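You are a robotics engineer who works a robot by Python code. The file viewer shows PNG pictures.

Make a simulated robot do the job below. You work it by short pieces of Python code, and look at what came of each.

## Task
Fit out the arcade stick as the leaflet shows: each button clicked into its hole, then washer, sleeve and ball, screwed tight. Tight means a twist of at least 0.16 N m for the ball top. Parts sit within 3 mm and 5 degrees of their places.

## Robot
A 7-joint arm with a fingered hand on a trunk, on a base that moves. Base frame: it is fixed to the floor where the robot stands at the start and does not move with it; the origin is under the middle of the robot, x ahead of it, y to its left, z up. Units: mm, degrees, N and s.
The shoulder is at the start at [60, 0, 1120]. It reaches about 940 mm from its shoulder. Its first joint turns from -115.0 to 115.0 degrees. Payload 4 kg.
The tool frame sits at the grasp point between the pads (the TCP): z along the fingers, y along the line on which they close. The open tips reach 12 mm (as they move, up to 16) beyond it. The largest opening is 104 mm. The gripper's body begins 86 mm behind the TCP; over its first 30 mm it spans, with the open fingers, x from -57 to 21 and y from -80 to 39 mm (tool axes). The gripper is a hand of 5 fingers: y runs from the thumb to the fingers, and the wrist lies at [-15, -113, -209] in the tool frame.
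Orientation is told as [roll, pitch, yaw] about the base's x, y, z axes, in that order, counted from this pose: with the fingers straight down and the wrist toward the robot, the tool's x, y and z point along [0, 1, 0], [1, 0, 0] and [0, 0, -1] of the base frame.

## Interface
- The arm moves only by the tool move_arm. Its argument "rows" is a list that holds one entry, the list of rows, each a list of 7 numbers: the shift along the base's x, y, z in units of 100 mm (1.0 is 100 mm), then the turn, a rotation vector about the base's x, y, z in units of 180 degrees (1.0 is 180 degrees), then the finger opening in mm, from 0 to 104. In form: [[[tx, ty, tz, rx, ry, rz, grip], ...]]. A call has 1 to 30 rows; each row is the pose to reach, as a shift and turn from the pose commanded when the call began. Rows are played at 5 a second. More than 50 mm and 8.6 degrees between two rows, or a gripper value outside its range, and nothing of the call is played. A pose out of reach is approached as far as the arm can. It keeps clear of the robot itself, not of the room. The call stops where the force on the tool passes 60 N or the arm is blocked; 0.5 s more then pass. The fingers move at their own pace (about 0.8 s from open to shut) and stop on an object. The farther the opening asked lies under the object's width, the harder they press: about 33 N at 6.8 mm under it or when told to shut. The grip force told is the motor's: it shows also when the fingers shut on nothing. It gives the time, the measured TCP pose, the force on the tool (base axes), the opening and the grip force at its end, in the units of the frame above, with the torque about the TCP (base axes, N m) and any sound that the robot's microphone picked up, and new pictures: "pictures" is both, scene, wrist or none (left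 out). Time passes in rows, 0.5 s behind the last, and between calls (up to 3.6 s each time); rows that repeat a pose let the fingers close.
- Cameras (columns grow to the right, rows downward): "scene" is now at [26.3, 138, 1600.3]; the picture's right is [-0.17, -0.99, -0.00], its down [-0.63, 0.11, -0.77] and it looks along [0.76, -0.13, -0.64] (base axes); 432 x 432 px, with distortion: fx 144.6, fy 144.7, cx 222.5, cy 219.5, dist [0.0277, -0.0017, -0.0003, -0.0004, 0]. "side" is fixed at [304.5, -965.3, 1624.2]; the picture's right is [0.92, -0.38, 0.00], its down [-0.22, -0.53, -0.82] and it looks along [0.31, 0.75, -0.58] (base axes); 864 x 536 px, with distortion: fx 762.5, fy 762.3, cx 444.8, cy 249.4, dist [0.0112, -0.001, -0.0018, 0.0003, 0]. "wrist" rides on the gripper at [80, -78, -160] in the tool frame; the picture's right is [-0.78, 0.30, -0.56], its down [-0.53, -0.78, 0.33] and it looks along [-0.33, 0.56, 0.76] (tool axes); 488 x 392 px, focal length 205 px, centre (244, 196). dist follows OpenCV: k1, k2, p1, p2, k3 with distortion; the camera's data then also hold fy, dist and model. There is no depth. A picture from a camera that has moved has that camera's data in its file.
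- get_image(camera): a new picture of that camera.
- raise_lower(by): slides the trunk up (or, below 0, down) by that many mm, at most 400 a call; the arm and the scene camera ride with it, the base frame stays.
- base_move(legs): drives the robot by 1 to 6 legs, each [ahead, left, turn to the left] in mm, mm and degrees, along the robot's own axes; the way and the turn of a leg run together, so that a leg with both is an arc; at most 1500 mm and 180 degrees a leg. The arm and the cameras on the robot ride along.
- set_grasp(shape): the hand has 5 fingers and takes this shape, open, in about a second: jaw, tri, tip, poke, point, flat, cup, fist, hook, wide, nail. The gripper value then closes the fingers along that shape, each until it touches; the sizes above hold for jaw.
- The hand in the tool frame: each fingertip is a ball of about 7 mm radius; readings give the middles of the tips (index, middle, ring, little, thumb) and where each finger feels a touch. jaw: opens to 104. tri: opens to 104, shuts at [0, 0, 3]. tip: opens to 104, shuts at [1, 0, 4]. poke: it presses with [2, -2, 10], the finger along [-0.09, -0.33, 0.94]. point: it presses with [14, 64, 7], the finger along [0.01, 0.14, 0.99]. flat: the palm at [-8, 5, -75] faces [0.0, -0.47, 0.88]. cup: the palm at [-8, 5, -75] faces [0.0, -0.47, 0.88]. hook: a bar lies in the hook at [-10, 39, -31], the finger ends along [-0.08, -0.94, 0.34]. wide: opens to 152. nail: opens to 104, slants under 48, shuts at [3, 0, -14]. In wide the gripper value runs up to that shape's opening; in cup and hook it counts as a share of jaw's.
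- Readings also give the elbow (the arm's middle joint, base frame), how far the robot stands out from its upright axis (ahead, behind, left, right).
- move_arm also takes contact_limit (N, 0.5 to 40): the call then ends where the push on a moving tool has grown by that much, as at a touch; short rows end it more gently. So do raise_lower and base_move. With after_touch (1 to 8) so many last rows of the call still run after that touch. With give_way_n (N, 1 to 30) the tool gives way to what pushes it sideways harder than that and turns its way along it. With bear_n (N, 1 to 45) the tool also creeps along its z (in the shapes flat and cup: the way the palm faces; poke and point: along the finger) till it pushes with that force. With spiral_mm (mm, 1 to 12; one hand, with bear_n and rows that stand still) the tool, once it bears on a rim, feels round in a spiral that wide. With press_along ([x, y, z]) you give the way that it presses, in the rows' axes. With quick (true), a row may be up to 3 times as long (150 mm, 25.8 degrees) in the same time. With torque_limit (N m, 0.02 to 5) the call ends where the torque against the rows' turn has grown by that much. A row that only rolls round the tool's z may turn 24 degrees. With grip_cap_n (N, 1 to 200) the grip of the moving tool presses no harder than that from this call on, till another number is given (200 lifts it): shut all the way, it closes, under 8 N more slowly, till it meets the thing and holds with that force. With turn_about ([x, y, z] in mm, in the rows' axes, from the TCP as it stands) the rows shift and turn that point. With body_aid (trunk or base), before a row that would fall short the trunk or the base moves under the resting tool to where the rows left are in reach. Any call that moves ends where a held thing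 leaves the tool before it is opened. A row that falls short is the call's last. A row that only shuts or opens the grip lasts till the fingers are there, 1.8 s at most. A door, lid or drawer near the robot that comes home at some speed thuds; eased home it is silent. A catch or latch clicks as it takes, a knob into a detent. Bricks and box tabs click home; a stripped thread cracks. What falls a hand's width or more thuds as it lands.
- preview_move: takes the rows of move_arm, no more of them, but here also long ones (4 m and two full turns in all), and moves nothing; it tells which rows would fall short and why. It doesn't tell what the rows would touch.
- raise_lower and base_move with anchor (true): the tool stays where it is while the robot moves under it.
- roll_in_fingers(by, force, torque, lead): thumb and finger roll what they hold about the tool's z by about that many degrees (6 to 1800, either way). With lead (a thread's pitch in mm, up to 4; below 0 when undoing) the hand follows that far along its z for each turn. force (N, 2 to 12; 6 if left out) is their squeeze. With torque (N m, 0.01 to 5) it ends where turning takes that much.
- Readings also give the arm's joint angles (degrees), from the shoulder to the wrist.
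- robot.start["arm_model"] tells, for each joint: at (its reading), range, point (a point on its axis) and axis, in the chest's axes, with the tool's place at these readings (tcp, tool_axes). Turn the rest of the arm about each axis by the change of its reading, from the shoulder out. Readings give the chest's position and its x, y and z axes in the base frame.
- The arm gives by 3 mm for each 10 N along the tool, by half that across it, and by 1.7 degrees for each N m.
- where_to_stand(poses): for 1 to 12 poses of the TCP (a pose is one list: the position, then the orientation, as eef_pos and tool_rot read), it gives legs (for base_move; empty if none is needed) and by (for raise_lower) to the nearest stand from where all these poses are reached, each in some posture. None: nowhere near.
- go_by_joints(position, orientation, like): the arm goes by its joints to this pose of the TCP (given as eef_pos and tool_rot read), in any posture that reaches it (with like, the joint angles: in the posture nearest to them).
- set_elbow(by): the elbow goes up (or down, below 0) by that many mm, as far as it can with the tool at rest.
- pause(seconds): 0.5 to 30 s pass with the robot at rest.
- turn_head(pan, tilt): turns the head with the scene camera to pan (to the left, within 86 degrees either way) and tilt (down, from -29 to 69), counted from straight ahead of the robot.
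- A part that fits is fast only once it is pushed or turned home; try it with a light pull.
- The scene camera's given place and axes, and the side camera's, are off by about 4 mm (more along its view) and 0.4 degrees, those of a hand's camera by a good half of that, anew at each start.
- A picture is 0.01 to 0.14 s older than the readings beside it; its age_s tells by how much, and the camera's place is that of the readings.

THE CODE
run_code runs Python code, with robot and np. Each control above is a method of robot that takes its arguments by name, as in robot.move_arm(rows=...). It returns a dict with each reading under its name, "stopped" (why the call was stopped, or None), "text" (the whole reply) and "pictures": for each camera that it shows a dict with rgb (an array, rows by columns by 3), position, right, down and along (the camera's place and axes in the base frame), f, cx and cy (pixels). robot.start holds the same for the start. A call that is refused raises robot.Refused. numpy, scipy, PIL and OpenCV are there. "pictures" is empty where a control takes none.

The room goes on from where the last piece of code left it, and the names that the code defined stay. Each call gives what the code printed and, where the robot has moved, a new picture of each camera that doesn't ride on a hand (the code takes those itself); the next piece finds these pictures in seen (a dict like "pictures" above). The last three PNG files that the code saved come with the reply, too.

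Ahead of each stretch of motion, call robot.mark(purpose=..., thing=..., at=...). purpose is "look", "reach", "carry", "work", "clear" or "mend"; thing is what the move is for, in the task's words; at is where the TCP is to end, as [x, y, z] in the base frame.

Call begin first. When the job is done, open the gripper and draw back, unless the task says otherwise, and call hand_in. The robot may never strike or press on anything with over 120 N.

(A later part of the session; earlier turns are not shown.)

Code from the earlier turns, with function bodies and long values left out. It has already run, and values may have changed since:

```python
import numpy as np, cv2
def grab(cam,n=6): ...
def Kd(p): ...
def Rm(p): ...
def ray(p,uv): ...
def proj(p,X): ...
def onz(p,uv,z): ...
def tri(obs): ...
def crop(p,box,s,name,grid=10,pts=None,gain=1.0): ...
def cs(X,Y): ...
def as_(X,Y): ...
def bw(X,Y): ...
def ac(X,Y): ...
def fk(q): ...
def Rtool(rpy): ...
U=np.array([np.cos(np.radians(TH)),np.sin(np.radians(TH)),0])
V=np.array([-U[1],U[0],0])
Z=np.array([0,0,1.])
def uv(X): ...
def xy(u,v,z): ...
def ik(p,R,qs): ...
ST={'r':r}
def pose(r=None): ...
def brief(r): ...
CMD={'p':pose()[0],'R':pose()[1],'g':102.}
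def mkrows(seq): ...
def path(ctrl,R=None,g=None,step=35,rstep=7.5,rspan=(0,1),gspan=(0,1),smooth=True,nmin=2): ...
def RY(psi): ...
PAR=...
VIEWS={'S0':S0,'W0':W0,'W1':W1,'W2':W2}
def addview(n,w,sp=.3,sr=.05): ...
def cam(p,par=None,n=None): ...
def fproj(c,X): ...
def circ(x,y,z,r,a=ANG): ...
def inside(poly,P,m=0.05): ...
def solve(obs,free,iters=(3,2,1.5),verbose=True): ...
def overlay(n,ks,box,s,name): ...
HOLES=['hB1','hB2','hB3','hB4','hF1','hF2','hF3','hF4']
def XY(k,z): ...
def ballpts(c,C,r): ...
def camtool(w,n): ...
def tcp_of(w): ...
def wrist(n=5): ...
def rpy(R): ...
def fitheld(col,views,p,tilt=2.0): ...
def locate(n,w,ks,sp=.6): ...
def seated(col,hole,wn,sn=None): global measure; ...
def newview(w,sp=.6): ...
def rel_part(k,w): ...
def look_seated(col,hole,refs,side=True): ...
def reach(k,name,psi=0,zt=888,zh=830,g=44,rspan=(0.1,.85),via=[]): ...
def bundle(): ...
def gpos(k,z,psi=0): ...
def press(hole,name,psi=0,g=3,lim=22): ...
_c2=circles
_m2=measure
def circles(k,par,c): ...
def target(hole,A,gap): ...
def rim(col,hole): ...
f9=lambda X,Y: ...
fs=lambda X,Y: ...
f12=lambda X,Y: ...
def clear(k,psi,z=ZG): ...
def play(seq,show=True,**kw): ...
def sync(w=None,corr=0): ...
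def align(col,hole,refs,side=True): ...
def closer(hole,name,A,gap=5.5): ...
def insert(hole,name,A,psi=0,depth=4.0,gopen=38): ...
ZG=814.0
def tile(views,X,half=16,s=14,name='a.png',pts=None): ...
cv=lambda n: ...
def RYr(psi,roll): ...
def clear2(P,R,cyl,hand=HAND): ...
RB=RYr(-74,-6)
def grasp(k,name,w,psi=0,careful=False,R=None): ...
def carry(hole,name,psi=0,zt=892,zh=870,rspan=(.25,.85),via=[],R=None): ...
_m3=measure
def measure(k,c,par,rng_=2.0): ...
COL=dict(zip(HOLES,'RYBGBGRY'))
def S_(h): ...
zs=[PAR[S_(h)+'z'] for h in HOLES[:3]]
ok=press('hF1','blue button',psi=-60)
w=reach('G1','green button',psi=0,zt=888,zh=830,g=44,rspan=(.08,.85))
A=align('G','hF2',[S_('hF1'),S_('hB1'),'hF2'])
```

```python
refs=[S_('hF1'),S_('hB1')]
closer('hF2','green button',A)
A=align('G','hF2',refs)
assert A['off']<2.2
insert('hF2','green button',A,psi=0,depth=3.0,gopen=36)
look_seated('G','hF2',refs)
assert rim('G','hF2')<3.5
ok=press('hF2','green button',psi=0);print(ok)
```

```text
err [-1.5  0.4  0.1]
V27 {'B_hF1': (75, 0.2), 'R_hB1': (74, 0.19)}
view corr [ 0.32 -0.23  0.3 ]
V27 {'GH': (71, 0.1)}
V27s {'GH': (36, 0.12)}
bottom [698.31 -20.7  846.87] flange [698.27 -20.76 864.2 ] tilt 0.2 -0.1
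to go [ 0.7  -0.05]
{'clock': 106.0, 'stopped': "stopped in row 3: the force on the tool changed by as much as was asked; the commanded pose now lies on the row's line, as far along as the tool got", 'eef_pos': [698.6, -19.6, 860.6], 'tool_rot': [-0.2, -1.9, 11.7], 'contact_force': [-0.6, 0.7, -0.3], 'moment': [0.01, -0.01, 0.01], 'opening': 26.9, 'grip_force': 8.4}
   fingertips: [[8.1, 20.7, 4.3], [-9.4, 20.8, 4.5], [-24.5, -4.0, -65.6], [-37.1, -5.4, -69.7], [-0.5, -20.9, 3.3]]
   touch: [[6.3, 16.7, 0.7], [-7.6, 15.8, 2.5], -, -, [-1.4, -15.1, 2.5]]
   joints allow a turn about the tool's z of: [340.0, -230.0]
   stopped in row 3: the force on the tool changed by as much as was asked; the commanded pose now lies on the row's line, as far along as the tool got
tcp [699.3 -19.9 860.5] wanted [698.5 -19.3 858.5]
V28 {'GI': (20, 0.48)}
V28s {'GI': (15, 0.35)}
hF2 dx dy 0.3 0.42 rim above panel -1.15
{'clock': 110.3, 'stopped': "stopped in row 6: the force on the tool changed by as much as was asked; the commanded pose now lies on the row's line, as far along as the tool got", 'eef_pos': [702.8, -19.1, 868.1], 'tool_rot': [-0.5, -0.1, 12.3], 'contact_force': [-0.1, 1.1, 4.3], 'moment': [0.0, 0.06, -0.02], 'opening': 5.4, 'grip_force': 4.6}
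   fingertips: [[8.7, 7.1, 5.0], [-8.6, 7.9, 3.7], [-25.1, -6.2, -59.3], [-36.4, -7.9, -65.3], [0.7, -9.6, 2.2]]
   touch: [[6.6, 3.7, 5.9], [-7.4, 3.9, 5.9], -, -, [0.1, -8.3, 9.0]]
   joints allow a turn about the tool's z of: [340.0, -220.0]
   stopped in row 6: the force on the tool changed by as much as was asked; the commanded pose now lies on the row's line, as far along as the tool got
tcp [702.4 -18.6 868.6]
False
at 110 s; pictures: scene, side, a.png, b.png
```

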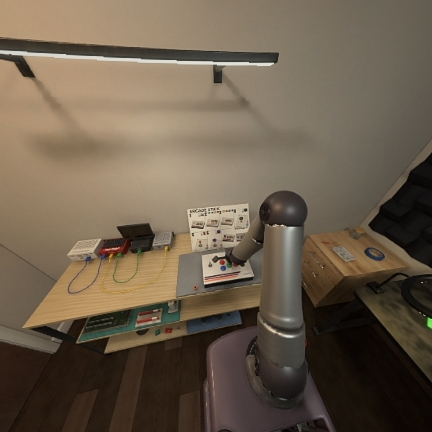

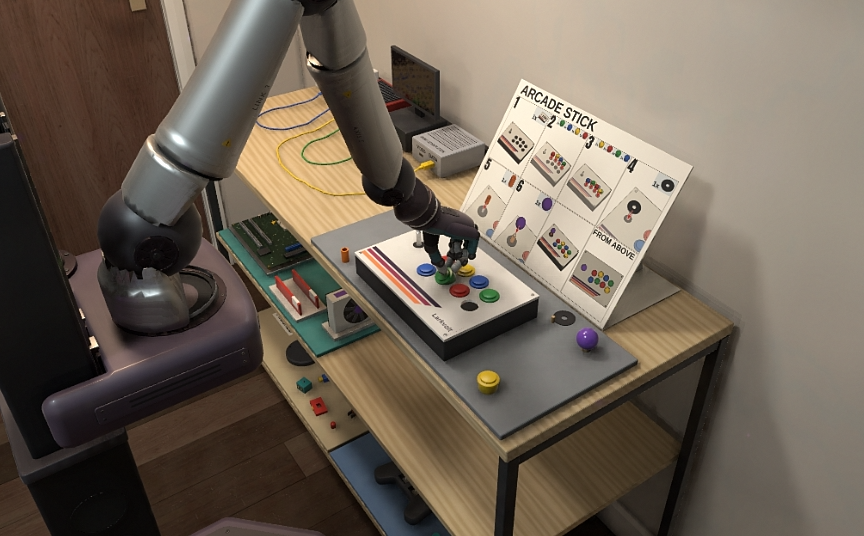

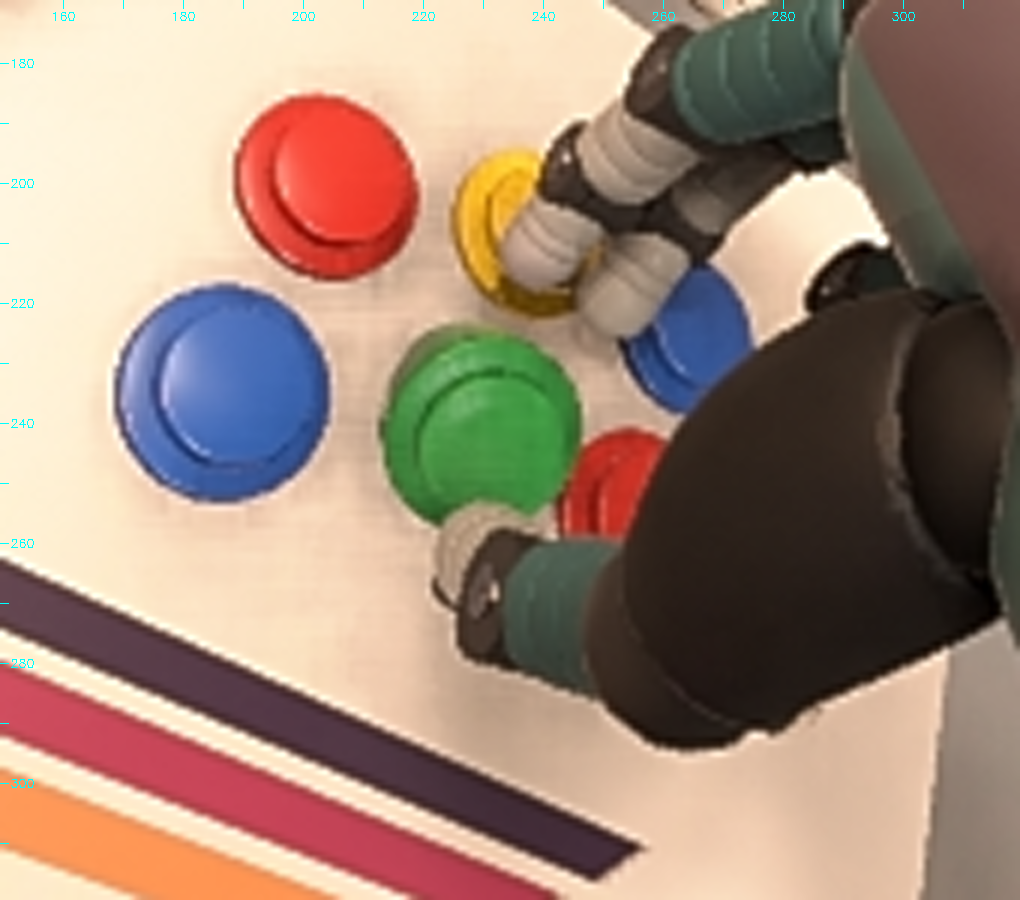

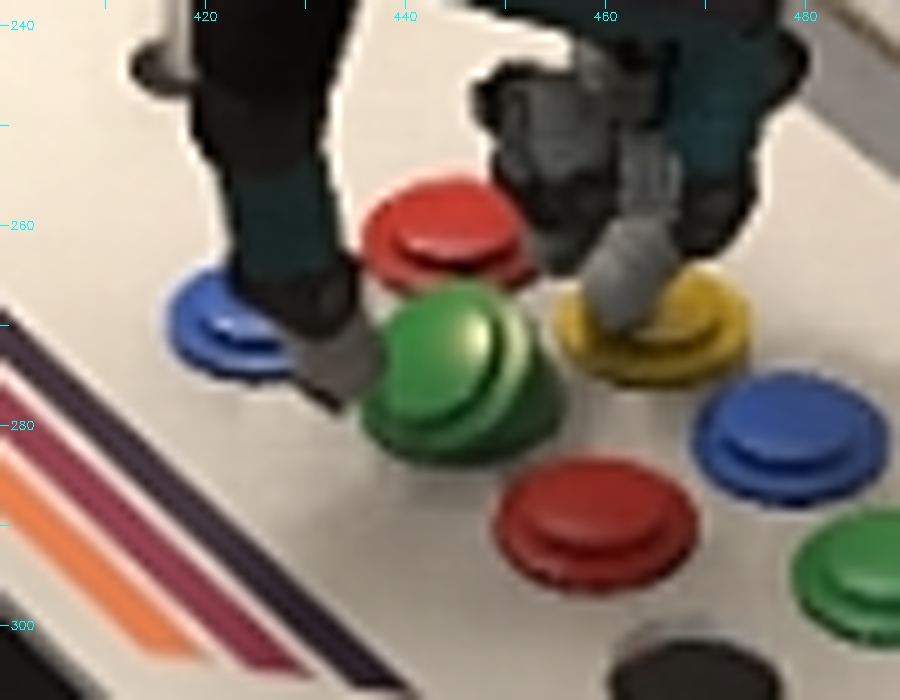

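```python
w=wrist(6);s=grab('side',8)
crop(w,(190,190,290,290),10,'a.png');crop(s,(415,245,485,305),14,'b.png')
```

```text
at 110 s; pictures: a.png, b.png
```

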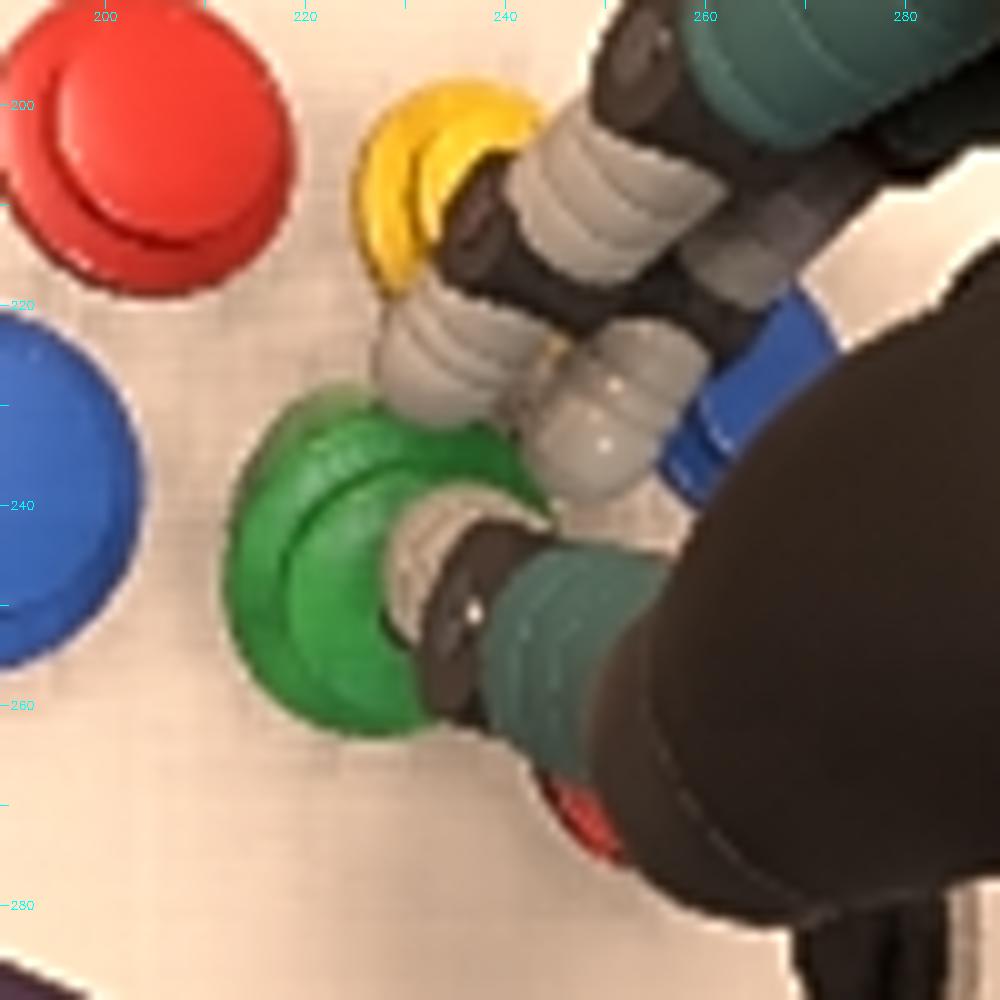

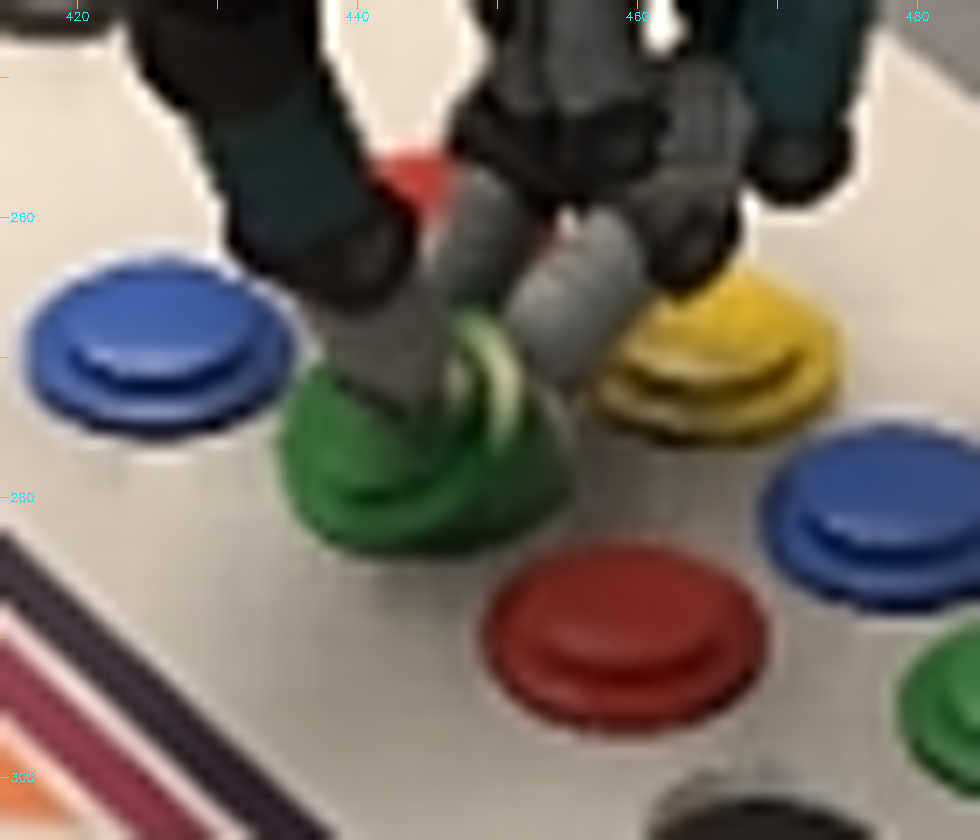

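```python
n=newview(w);VIEWS[n+'s']=s
solve({n:[S_('hF1'),S_('hB1')]},[n+'_%d'%i for i in range(6)],iters=(3,2,1.5));print([round(PAR[n+'_%d'%i],2) for i in range(3)])
def fittilt(views,F0,t0,k='GT'):
    PAR[k+'x'],PAR[k+'y'],PAR[k+'z']=F0[0],F0[1],F0[2]-PAR['hb'];PAR[k+'tx'],PAR[k+'ty']=t0[:2]
    def vis(kk,c,par,rg=2.0):
        L=circles(kk,par,c);o=_m2_(kk,c,par,rg)
        return [a for a in o if L[a[0]][a[1]][2]>par['ztop']+.5]
    global measure
    m0=measure;measure=vis
    try: solve({v:[k] for v in views},[k+q for q in('x','y','z','tx','ty')],iters=(4,3,2,1.5))
    finally: measure=m0
    L=circles(k,PAR,None);B,F=L[0].mean(0),L[2].mean(0);ax=(F-B)/np.linalg.norm(F-B)
    print('flange',uv(F).round(1),'bottom',uv(B).round(1),'axis',uv(ax).round(3),'tilt',np.degrees(np.arccos(ax[2])).round(1),'hole',uv(XY('hF2',841.3)).round(1))
    return B,F,ax
def _m2_(kk,c,par,rg):
    global circles
    cc=circles;circles=_c2
    try: return _m2(kk,c,par,rg)
    finally: circles=cc
h=XY('hF2',0)
B0,F0,ax0=fittilt(['V28','V28s'],h-4*U+[0,0,851],-33*V)
overlay('V28',['GT'],(200,210,260,270),14,'c.png')
B1_,F1,ax1=fittilt([n,n+'s'],F0-U,np.array([PAR['GTtx'],PAR['GTty']]))
overlay(n,['GT'],(200,210,260,275),14,'a.png');overlay(n+'s',['GT','hF2'],(425,255,465,295),20,'b.png')
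```

```text
V29 {'B_hF1': (77, 0.2), 'R_hB1': (74, 0.2)}
[np.float64(-0.31), np.float64(0.08), np.float64(-0.44)]
V28 {'GT': (36, 0.3)}
V28s {'GT': (30, 0.12)}
flange [ 676.2 -164.9  851.7] bottom [ 685.6 -164.7  837.1] axis [-0.544 -0.013  0.839] tilt 32.9 hole [ 679.7 -164.4  841.3]
V29 {'GT': (31, 0.12)}
V29s {'GT': (22, 0.1)}
flange [ 674.4 -164.8  852.9] bottom [ 685.7 -165.1  839.7] axis [-0.649  0.02   0.761] tilt 40.5 hole [ 679.7 -164.4  841.3]
at 110 s; pictures: c.png, a.png, b.png
```

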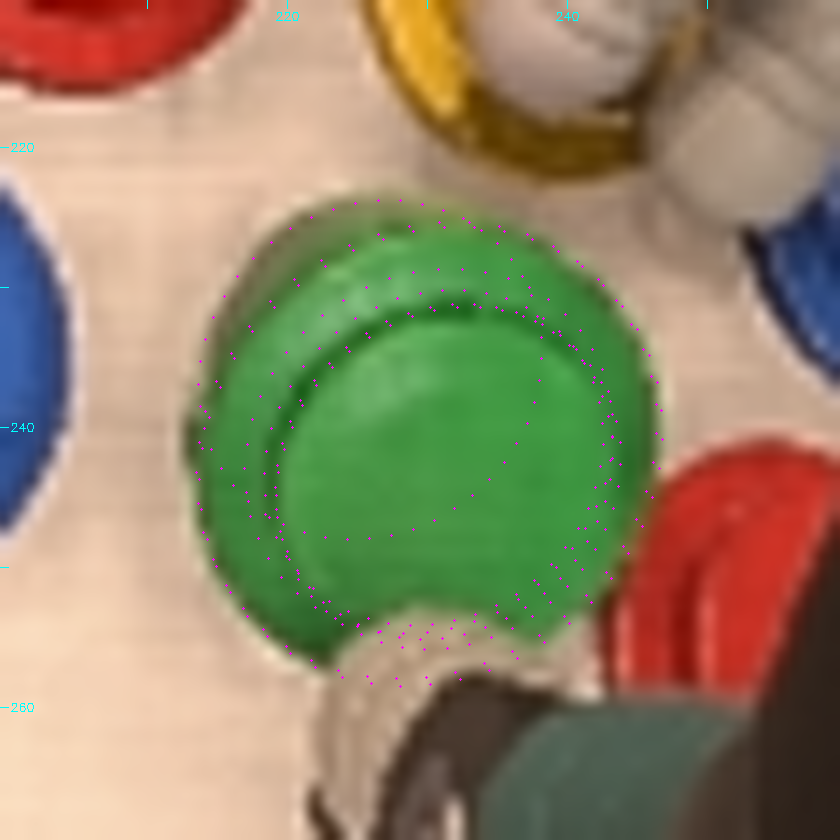

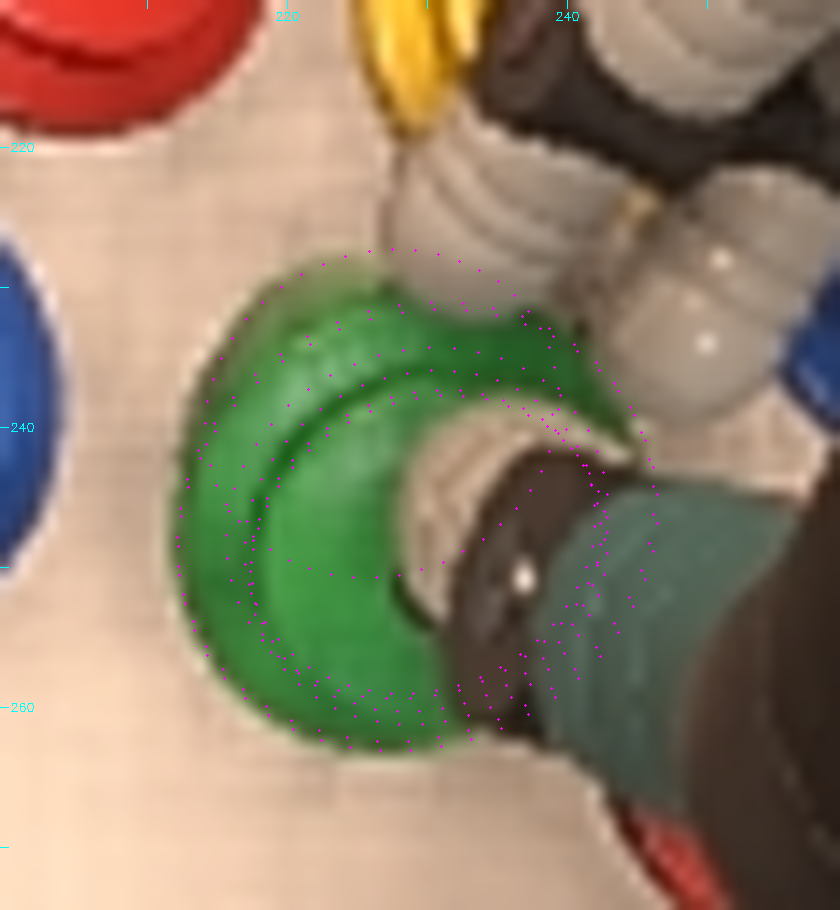

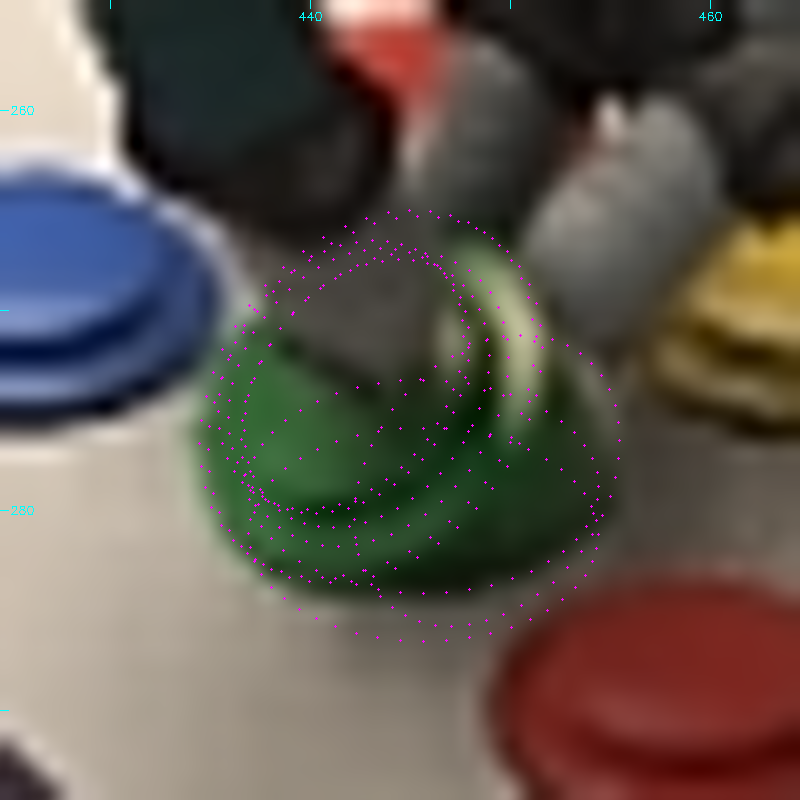

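```python
sync();p=CMD['p'].copy()
hov=XY('hF2',892)-6*U
robot.mark(purpose='mend',thing='green button',at=list(XY('hF2',858)-2*U))
Rg=RYr(-90,15)
print(uv(Rg[:,2]))
seq=[(p+[0,0,1],CMD['R'],22),(p+[0,0,6],CMD['R'],36)]
keep=dict(CMD);CMD['p']=p+[0,0,6];CMD['g']=36
seq+=path([np.r_[p[:2],888],hov],R=Rg,g=60,rspan=(.08,1),rstep=8)
CMD.update(keep)
print(len(seq));print(robot.preview_move(rows=mkrows(seq))['text'])
r=play(seq)
r=robot.set_grasp(shape='tip');ST['r']=r;brief(r);CMD['g']=r['opening'];sync()
w=wrist(6);s=grab('side',8)
crop(w,(150,160,320,330),6,'a.png');crop(s,(380,200,500,310),8,'b.png')
```

```text
[ 2.58819045e-01  1.78773624e-17 -9.65925826e-01]
15
every row is in reach
fingertips at the last pose, as now bent (base frame): [[703.0, -28.0, 888.0], [687.0, -33.0, 886.0], [652.0, -25.0, 941.0], [640.0, -25.0, 944.0], [690.0, -13.0, 889.0]]
{'clock': 113.9, 'stopped': None, 'eef_pos': [691.2, -23.2, 889.7], 'tool_rot': [15.0, -0.1, -78.4], 'contact_force': [-0.1, -0.3, -0.4], 'moment': [0.02, 0.01, 0.02], 'opening': 58.7, 'grip_force': 0.2}
   fingertips: [[8.9, 37.0, 3.8], [-8.0, 36.9, 4.1], [-25.3, -7.1, -55.3], [-36.1, -7.5, -62.7], [-0.2, -37.4, 3.0]]
   joints allow a turn about the tool's z of: [250.0, -360.0]
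{'clock': 114.8, 'stopped': None, 'eef_pos': [690.9, -23.2, 890.1], 'tool_rot': [14.9, 0.0, -78.4], 'contact_force': [0.0, 1.0, -0.1], 'moment': [0.02, 0.04, -0.01], 'opening': 97.5, 'grip_force': 0.0}
   fingertips: [[3.3, 56.8, 2.5], [-9.6, -4.0, -43.3], [-25.3, -7.1, -55.3], [-36.1, -7.5, -62.7], [1.1, -60.0, 1.5]]
at 115 s; pictures: scene, side, a.png, b.png
```

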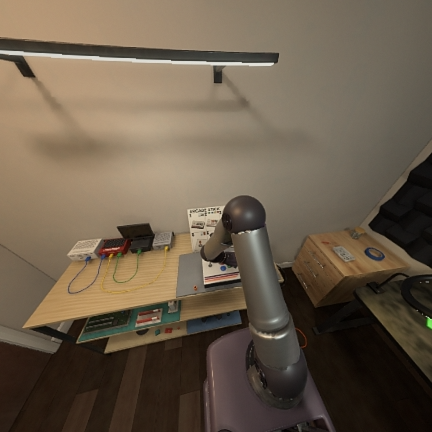

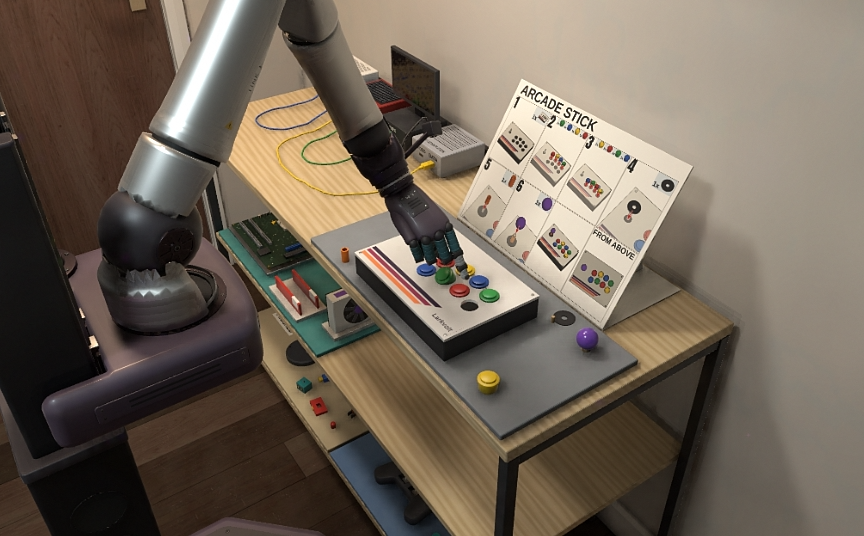

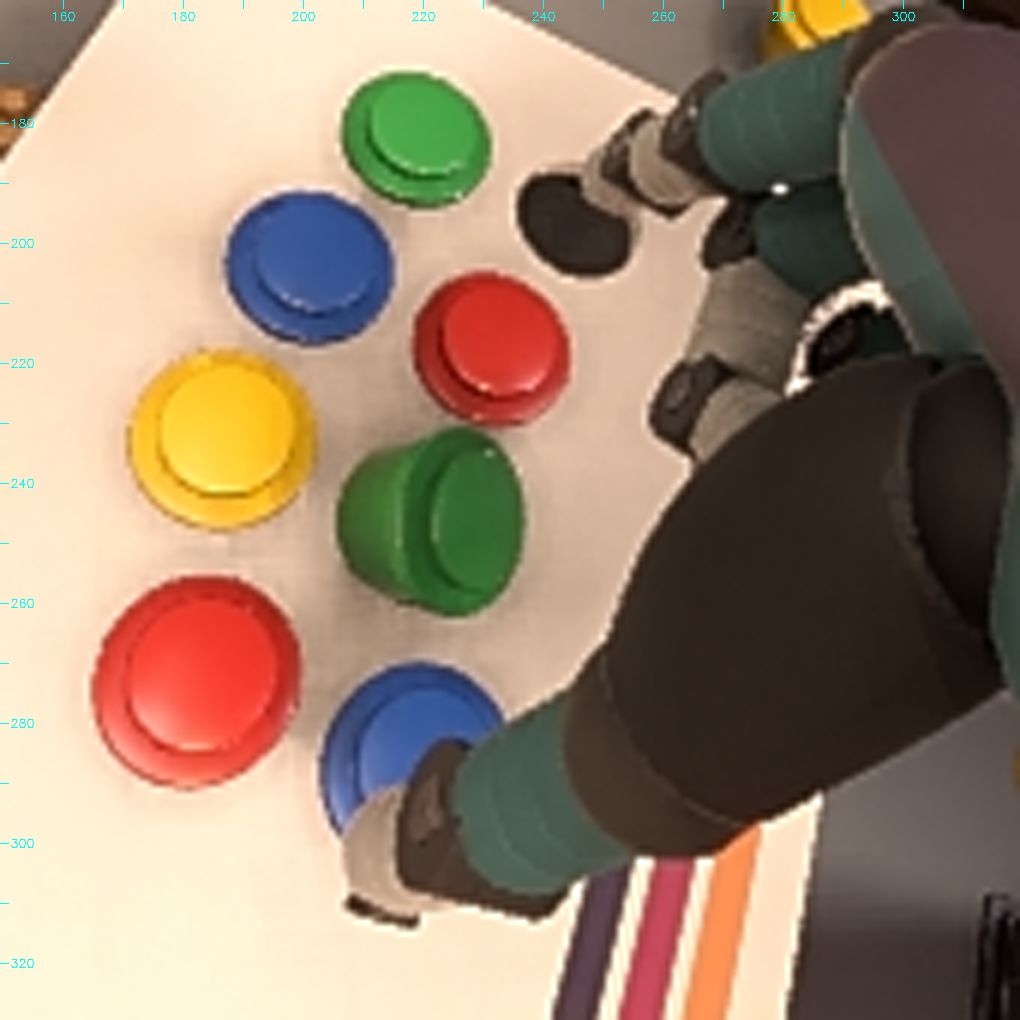

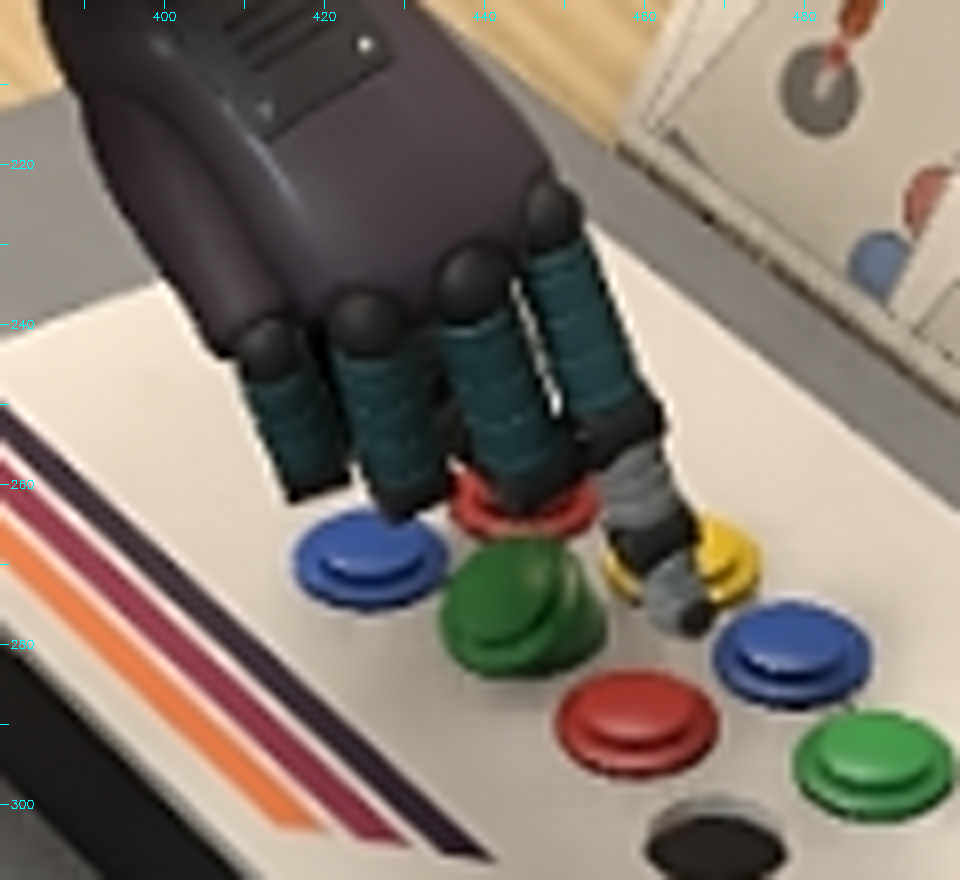

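```python
n=newview(w);VIEWS[n+'s']=s
refs6=[S_(h) for h in('hB1','hB2','hB3','hB4','hF3')]
solve({n:refs6},[n+'_%d'%i for i in range(6)],iters=(3,2,1.5));corr=np.array([PAR[n+'_%d'%i] for i in range(3)]);print(corr.round(2))
B1_,F1,ax1=fittilt([n,n+'s'],F0,-34*V)
overlay(n,['GT'],(195,220,255,280),14,'a.png');overlay(n+'s',['GT','hF2'],(425,255,465,295),20,'b.png')
sync(w,corr)
e_up=Z-ax1*ax1[2];e_up/=np.linalg.norm(e_up)
for off in(0,2,3,4,5):
    C=F1+ax1*0.6+e_up*off
    half=np.sqrt(23.2**2-off**2)
    o=[]
    for sg,hn in((1,'hF1'),(-1,'hF3')):
        for hw in(half,27):
            q=C+sg*V*hw;dh=np.linalg.norm((q-XY(hn,0))[:2]);o.append(round(float(np.hypot(max(dh-12,0),q[2]-847.6)-7.3),1))
    print(off,uv(C).round(1),o)
```

```text
V30 {'R_hB1': (92, 0.21), 'Y_hB2': (80, 0.25), 'B_hB3': (75, 0.2), 'G_hB4': (73, 0.3), 'R_hF3': (74, 0.2)}
[ 0.23 -1.66  0.8 ]
V30 {'GT': (53, 0.18)}
V30s {'GT': (35, 0.2)}
flange [ 675.5 -165.   851.1] bottom [ 685.1 -164.3  836.7] axis [-0.556 -0.042  0.83 ] tilt 33.9 hole [ 679.7 -164.4  841.3]
0 [ 675.2 -165.1  851.6] [0.7, -1.8, -1.7, -3.3]
2 [ 676.8 -164.9  852.7] [2.1, -0.3, -1.0, -2.2]
3 [ 677.7 -164.9  853.3] [2.8, 0.5, -0.5, -1.6]
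4 [ 678.5 -164.8  853.9] [3.6, 1.3, 0.0, -1.0]
5 [ 679.3 -164.7  854.4] [4.4, 2.1, 0.6, -0.5]
at 115 s; pictures: a.png, b.png
```

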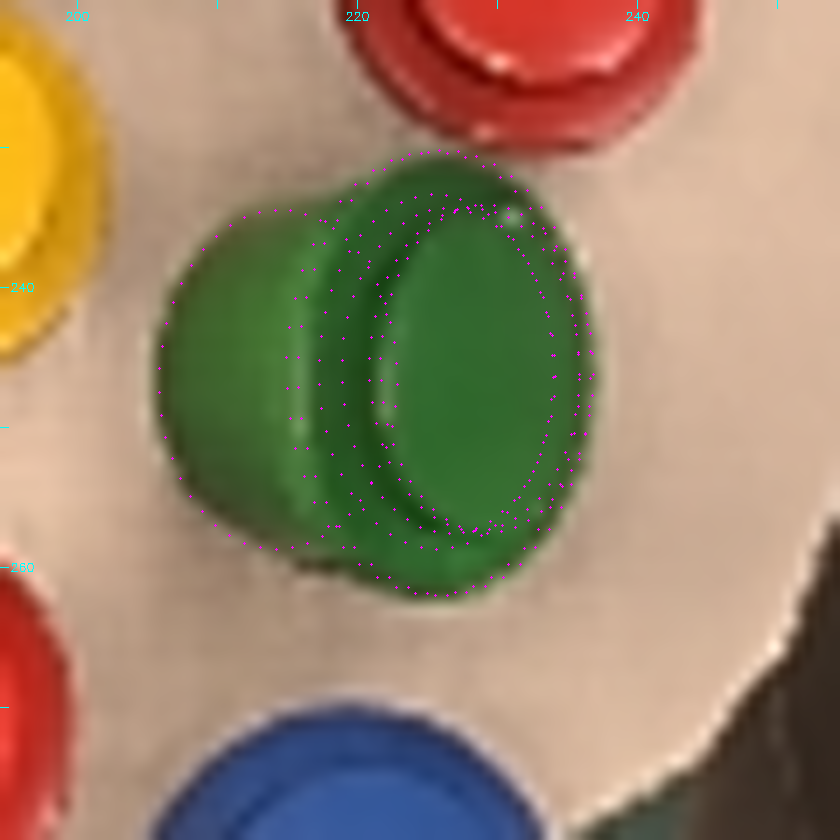

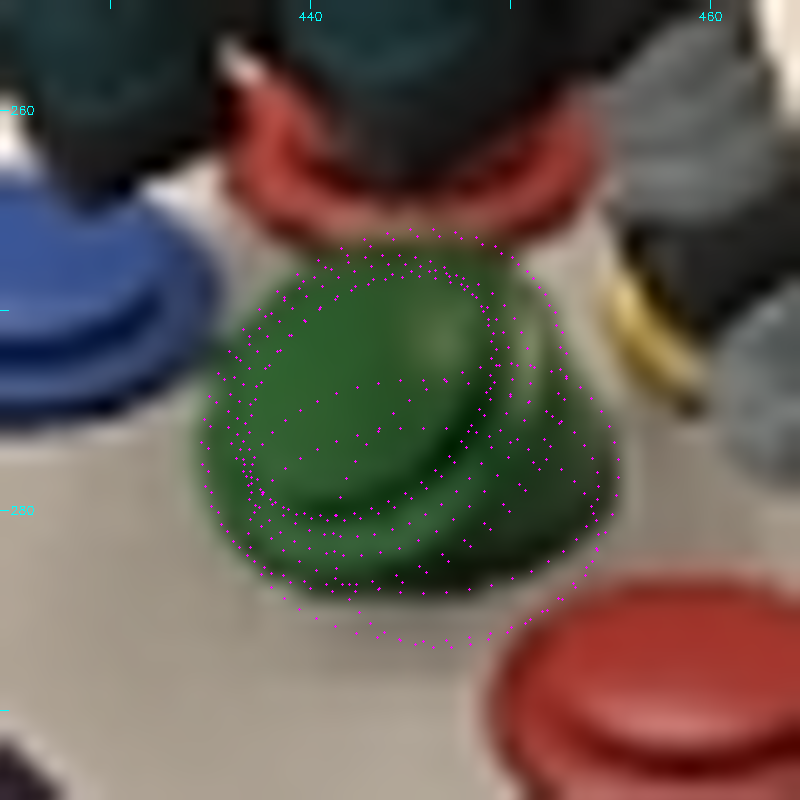

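```python
side_=np.cross(ax1,e_up);side_*=np.sign(side_@V)
Cm=F1+ax1*0.7
Tt=Cm+e_up*3.5+side_*23.0;Ti=Cm+e_up*7-side_*22.2
yax=(Ti-Tt)/np.linalg.norm(Ti-Tt);z0=RYr(-90,15)[:,2];zax=z0-yax*(z0@yax);zax/=np.linalg.norm(zax)
Rg=np.c_[np.cross(yax,zax),yax,zax];print(rpy(Rg),uv(Tt).round(1),uv(Ti).round(1))
Pg=(Tt+Ti)/2-Rg@np.array([1.0,0,3.5])
robot.mark(purpose='mend',thing='green button',at=list(Pg))
pre=Pg+np.array([0,0,13.])
r=play(path([pre],R=Rg,g=40,step=6,gspan=(0,.3),nmin=5));sync()
w=wrist(6);s=grab('side',6);n=newview(w)
solve({n:refs6[:4]},[n+'_%d'%i for i in range(6)],iters=(3,2,1.5));corr=np.array([PAR[n+'_%d'%i] for i in range(3)]);print(corr.round(2));sync(w,corr)
print('err',(ST['m']-pre).round(1))
overlay(n,['GT'],(180,190,290,290),9,'a.png');crop(s,(400,230,490,305),10,'b.png')
```

```text
[ 14.85119872  -2.46605002 -70.10847289] [ 676.3 -141.9  853.7] [ 682.6 -186.8  855.6]
{'clock': 116.4, 'stopped': None, 'eef_pos': [694.8, -21.9, 870.5], 'tool_rot': [14.7, -2.4, -70.1], 'contact_force': [-0.6, -0.6, -0.2], 'moment': [0.03, -0.03, -0.02], 'opening': 39.6, 'grip_force': 0.0}
   fingertips: [[-0.1, 24.5, 4.6], [-9.4, -3.8, -48.2], [-25.3, -7.1, -55.3], [-36.0, -8.1, -60.8], [0.8, -29.0, 3.1]]
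   joints allow a turn about the tool's z of: [250.0, -360.0]
V31 {'R_hB1': (89, 0.19), 'Y_hB2': (75, 0.21), 'B_hB3': (74, 0.2), 'G_hB4': (73, 0.3)}
[ 0.6  -1.51 -0.21]
err [ 0.5 -1.6 -0.7]
at 116 s; pictures: scene, side, a.png, b.png
```

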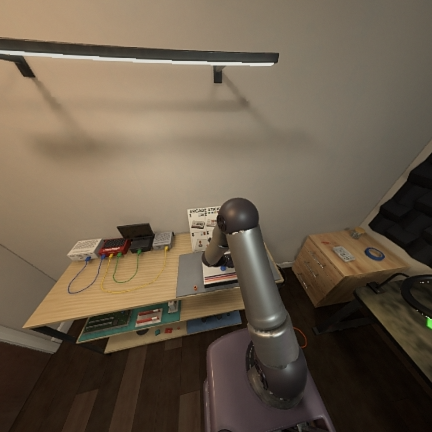

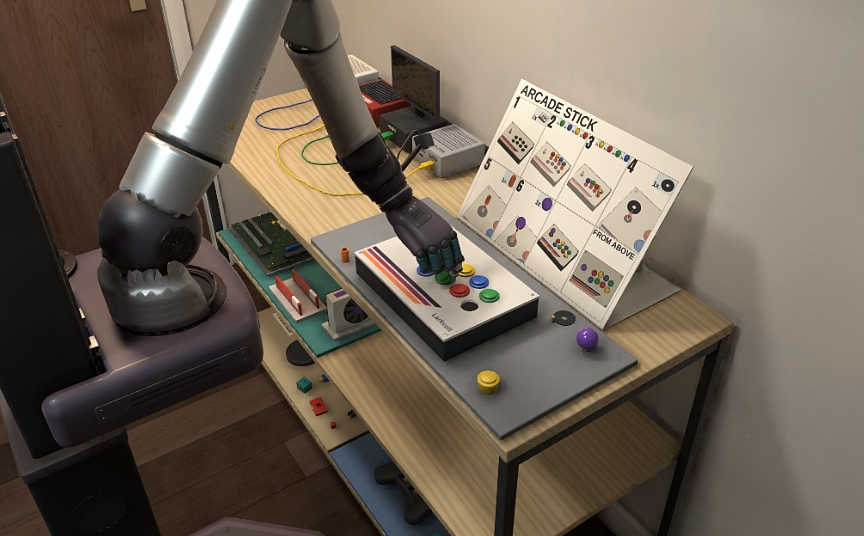

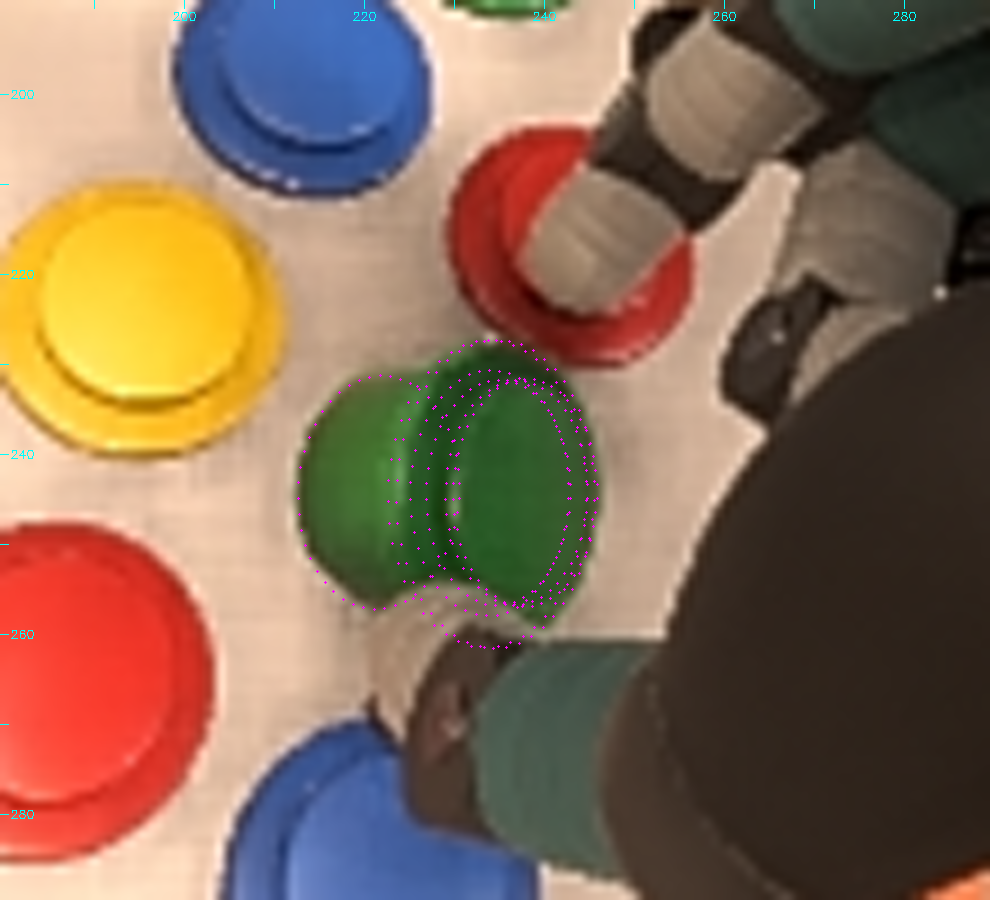

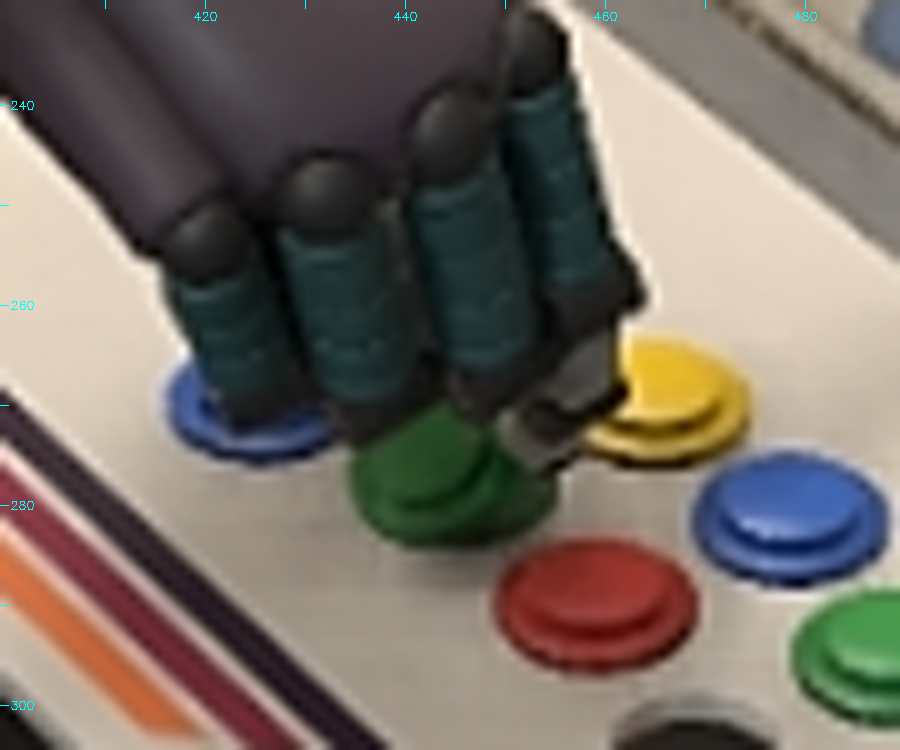

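```python
Pg=(Tt+Ti)/2-Rg@np.array([0.35,-2.0,3.85])
robot.mark(purpose='mend',thing='green button',at=list(Pg))
r=play([(Pg+[0,0,z],Rg,40) for z in (9,5,2.5,1,0)],contact_limit=2.5);sync(None,corr);print('err',(ST['m']-Pg).round(1))
w=wrist(6);n=newview(w)
solve({n:refs6[:4]},[n+'_%d'%i for i in range(6)],iters=(3,2,1.5));corr=np.array([PAR[n+'_%d'%i] for i in range(3)]);sync(w,corr)
print('err',(ST['m']-Pg).round(1))
for i in(0,4):
    q=ST['m']+CMD['R']@np.array(r['fingertips'][i])-Cm;print('tip: along axis, up, side',round(q@ax1,1),round(q@e_up,1),round(q@side_,1))
overlay(n,['GT'],(180,190,290,290),9,'a.png');crop(grab('side',4),(400,230,490,305),10,'b.png')
```

```text
{'clock': 118.0, 'stopped': "stopped in row 5: the force on the tool changed by as much as was asked; the commanded pose now lies on the row's line, as far along as the tool got", 'eef_pos': [696.1, -23.8, 860.5], 'tool_rot': [15.0, -2.7, -70.1], 'contact_force': [0.3, 0.9, 0.3], 'moment': [0.0, -0.01, -0.02], 'opening': 41.3, 'grip_force': 0.1}
   fingertips: [[-0.2, 27.1, 4.3], [-8.7, -4.0, -47.1], [-25.3, -7.1, -55.3], [-36.0, -8.1, -60.8], [0.2, -26.7, 2.9]]
   touch: [-, -, -, -, [-5.5, -31.6, 7.9]]
   joints allow a turn about the tool's z of: [250.0, -360.0]
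   stopped in row 5: the force on the tool changed by as much as was asked; the commanded pose now lies on the row's line, as far along as the tool got
err [-0.2 -1.8  1. ]
V32 {'R_hB1': (89, 0.22), 'Y_hB2': (75, 0.21), 'B_hB3': (74, 0.25), 'G_hB4': (73, 0.3)}
err [ 0.1 -0.7  1.5]
tip: along axis, up, side 1.1 7.7 -29.4
tip: along axis, up, side 2.2 4.2 24.3
at 118 s; pictures: scene, side, a.png, b.png
```

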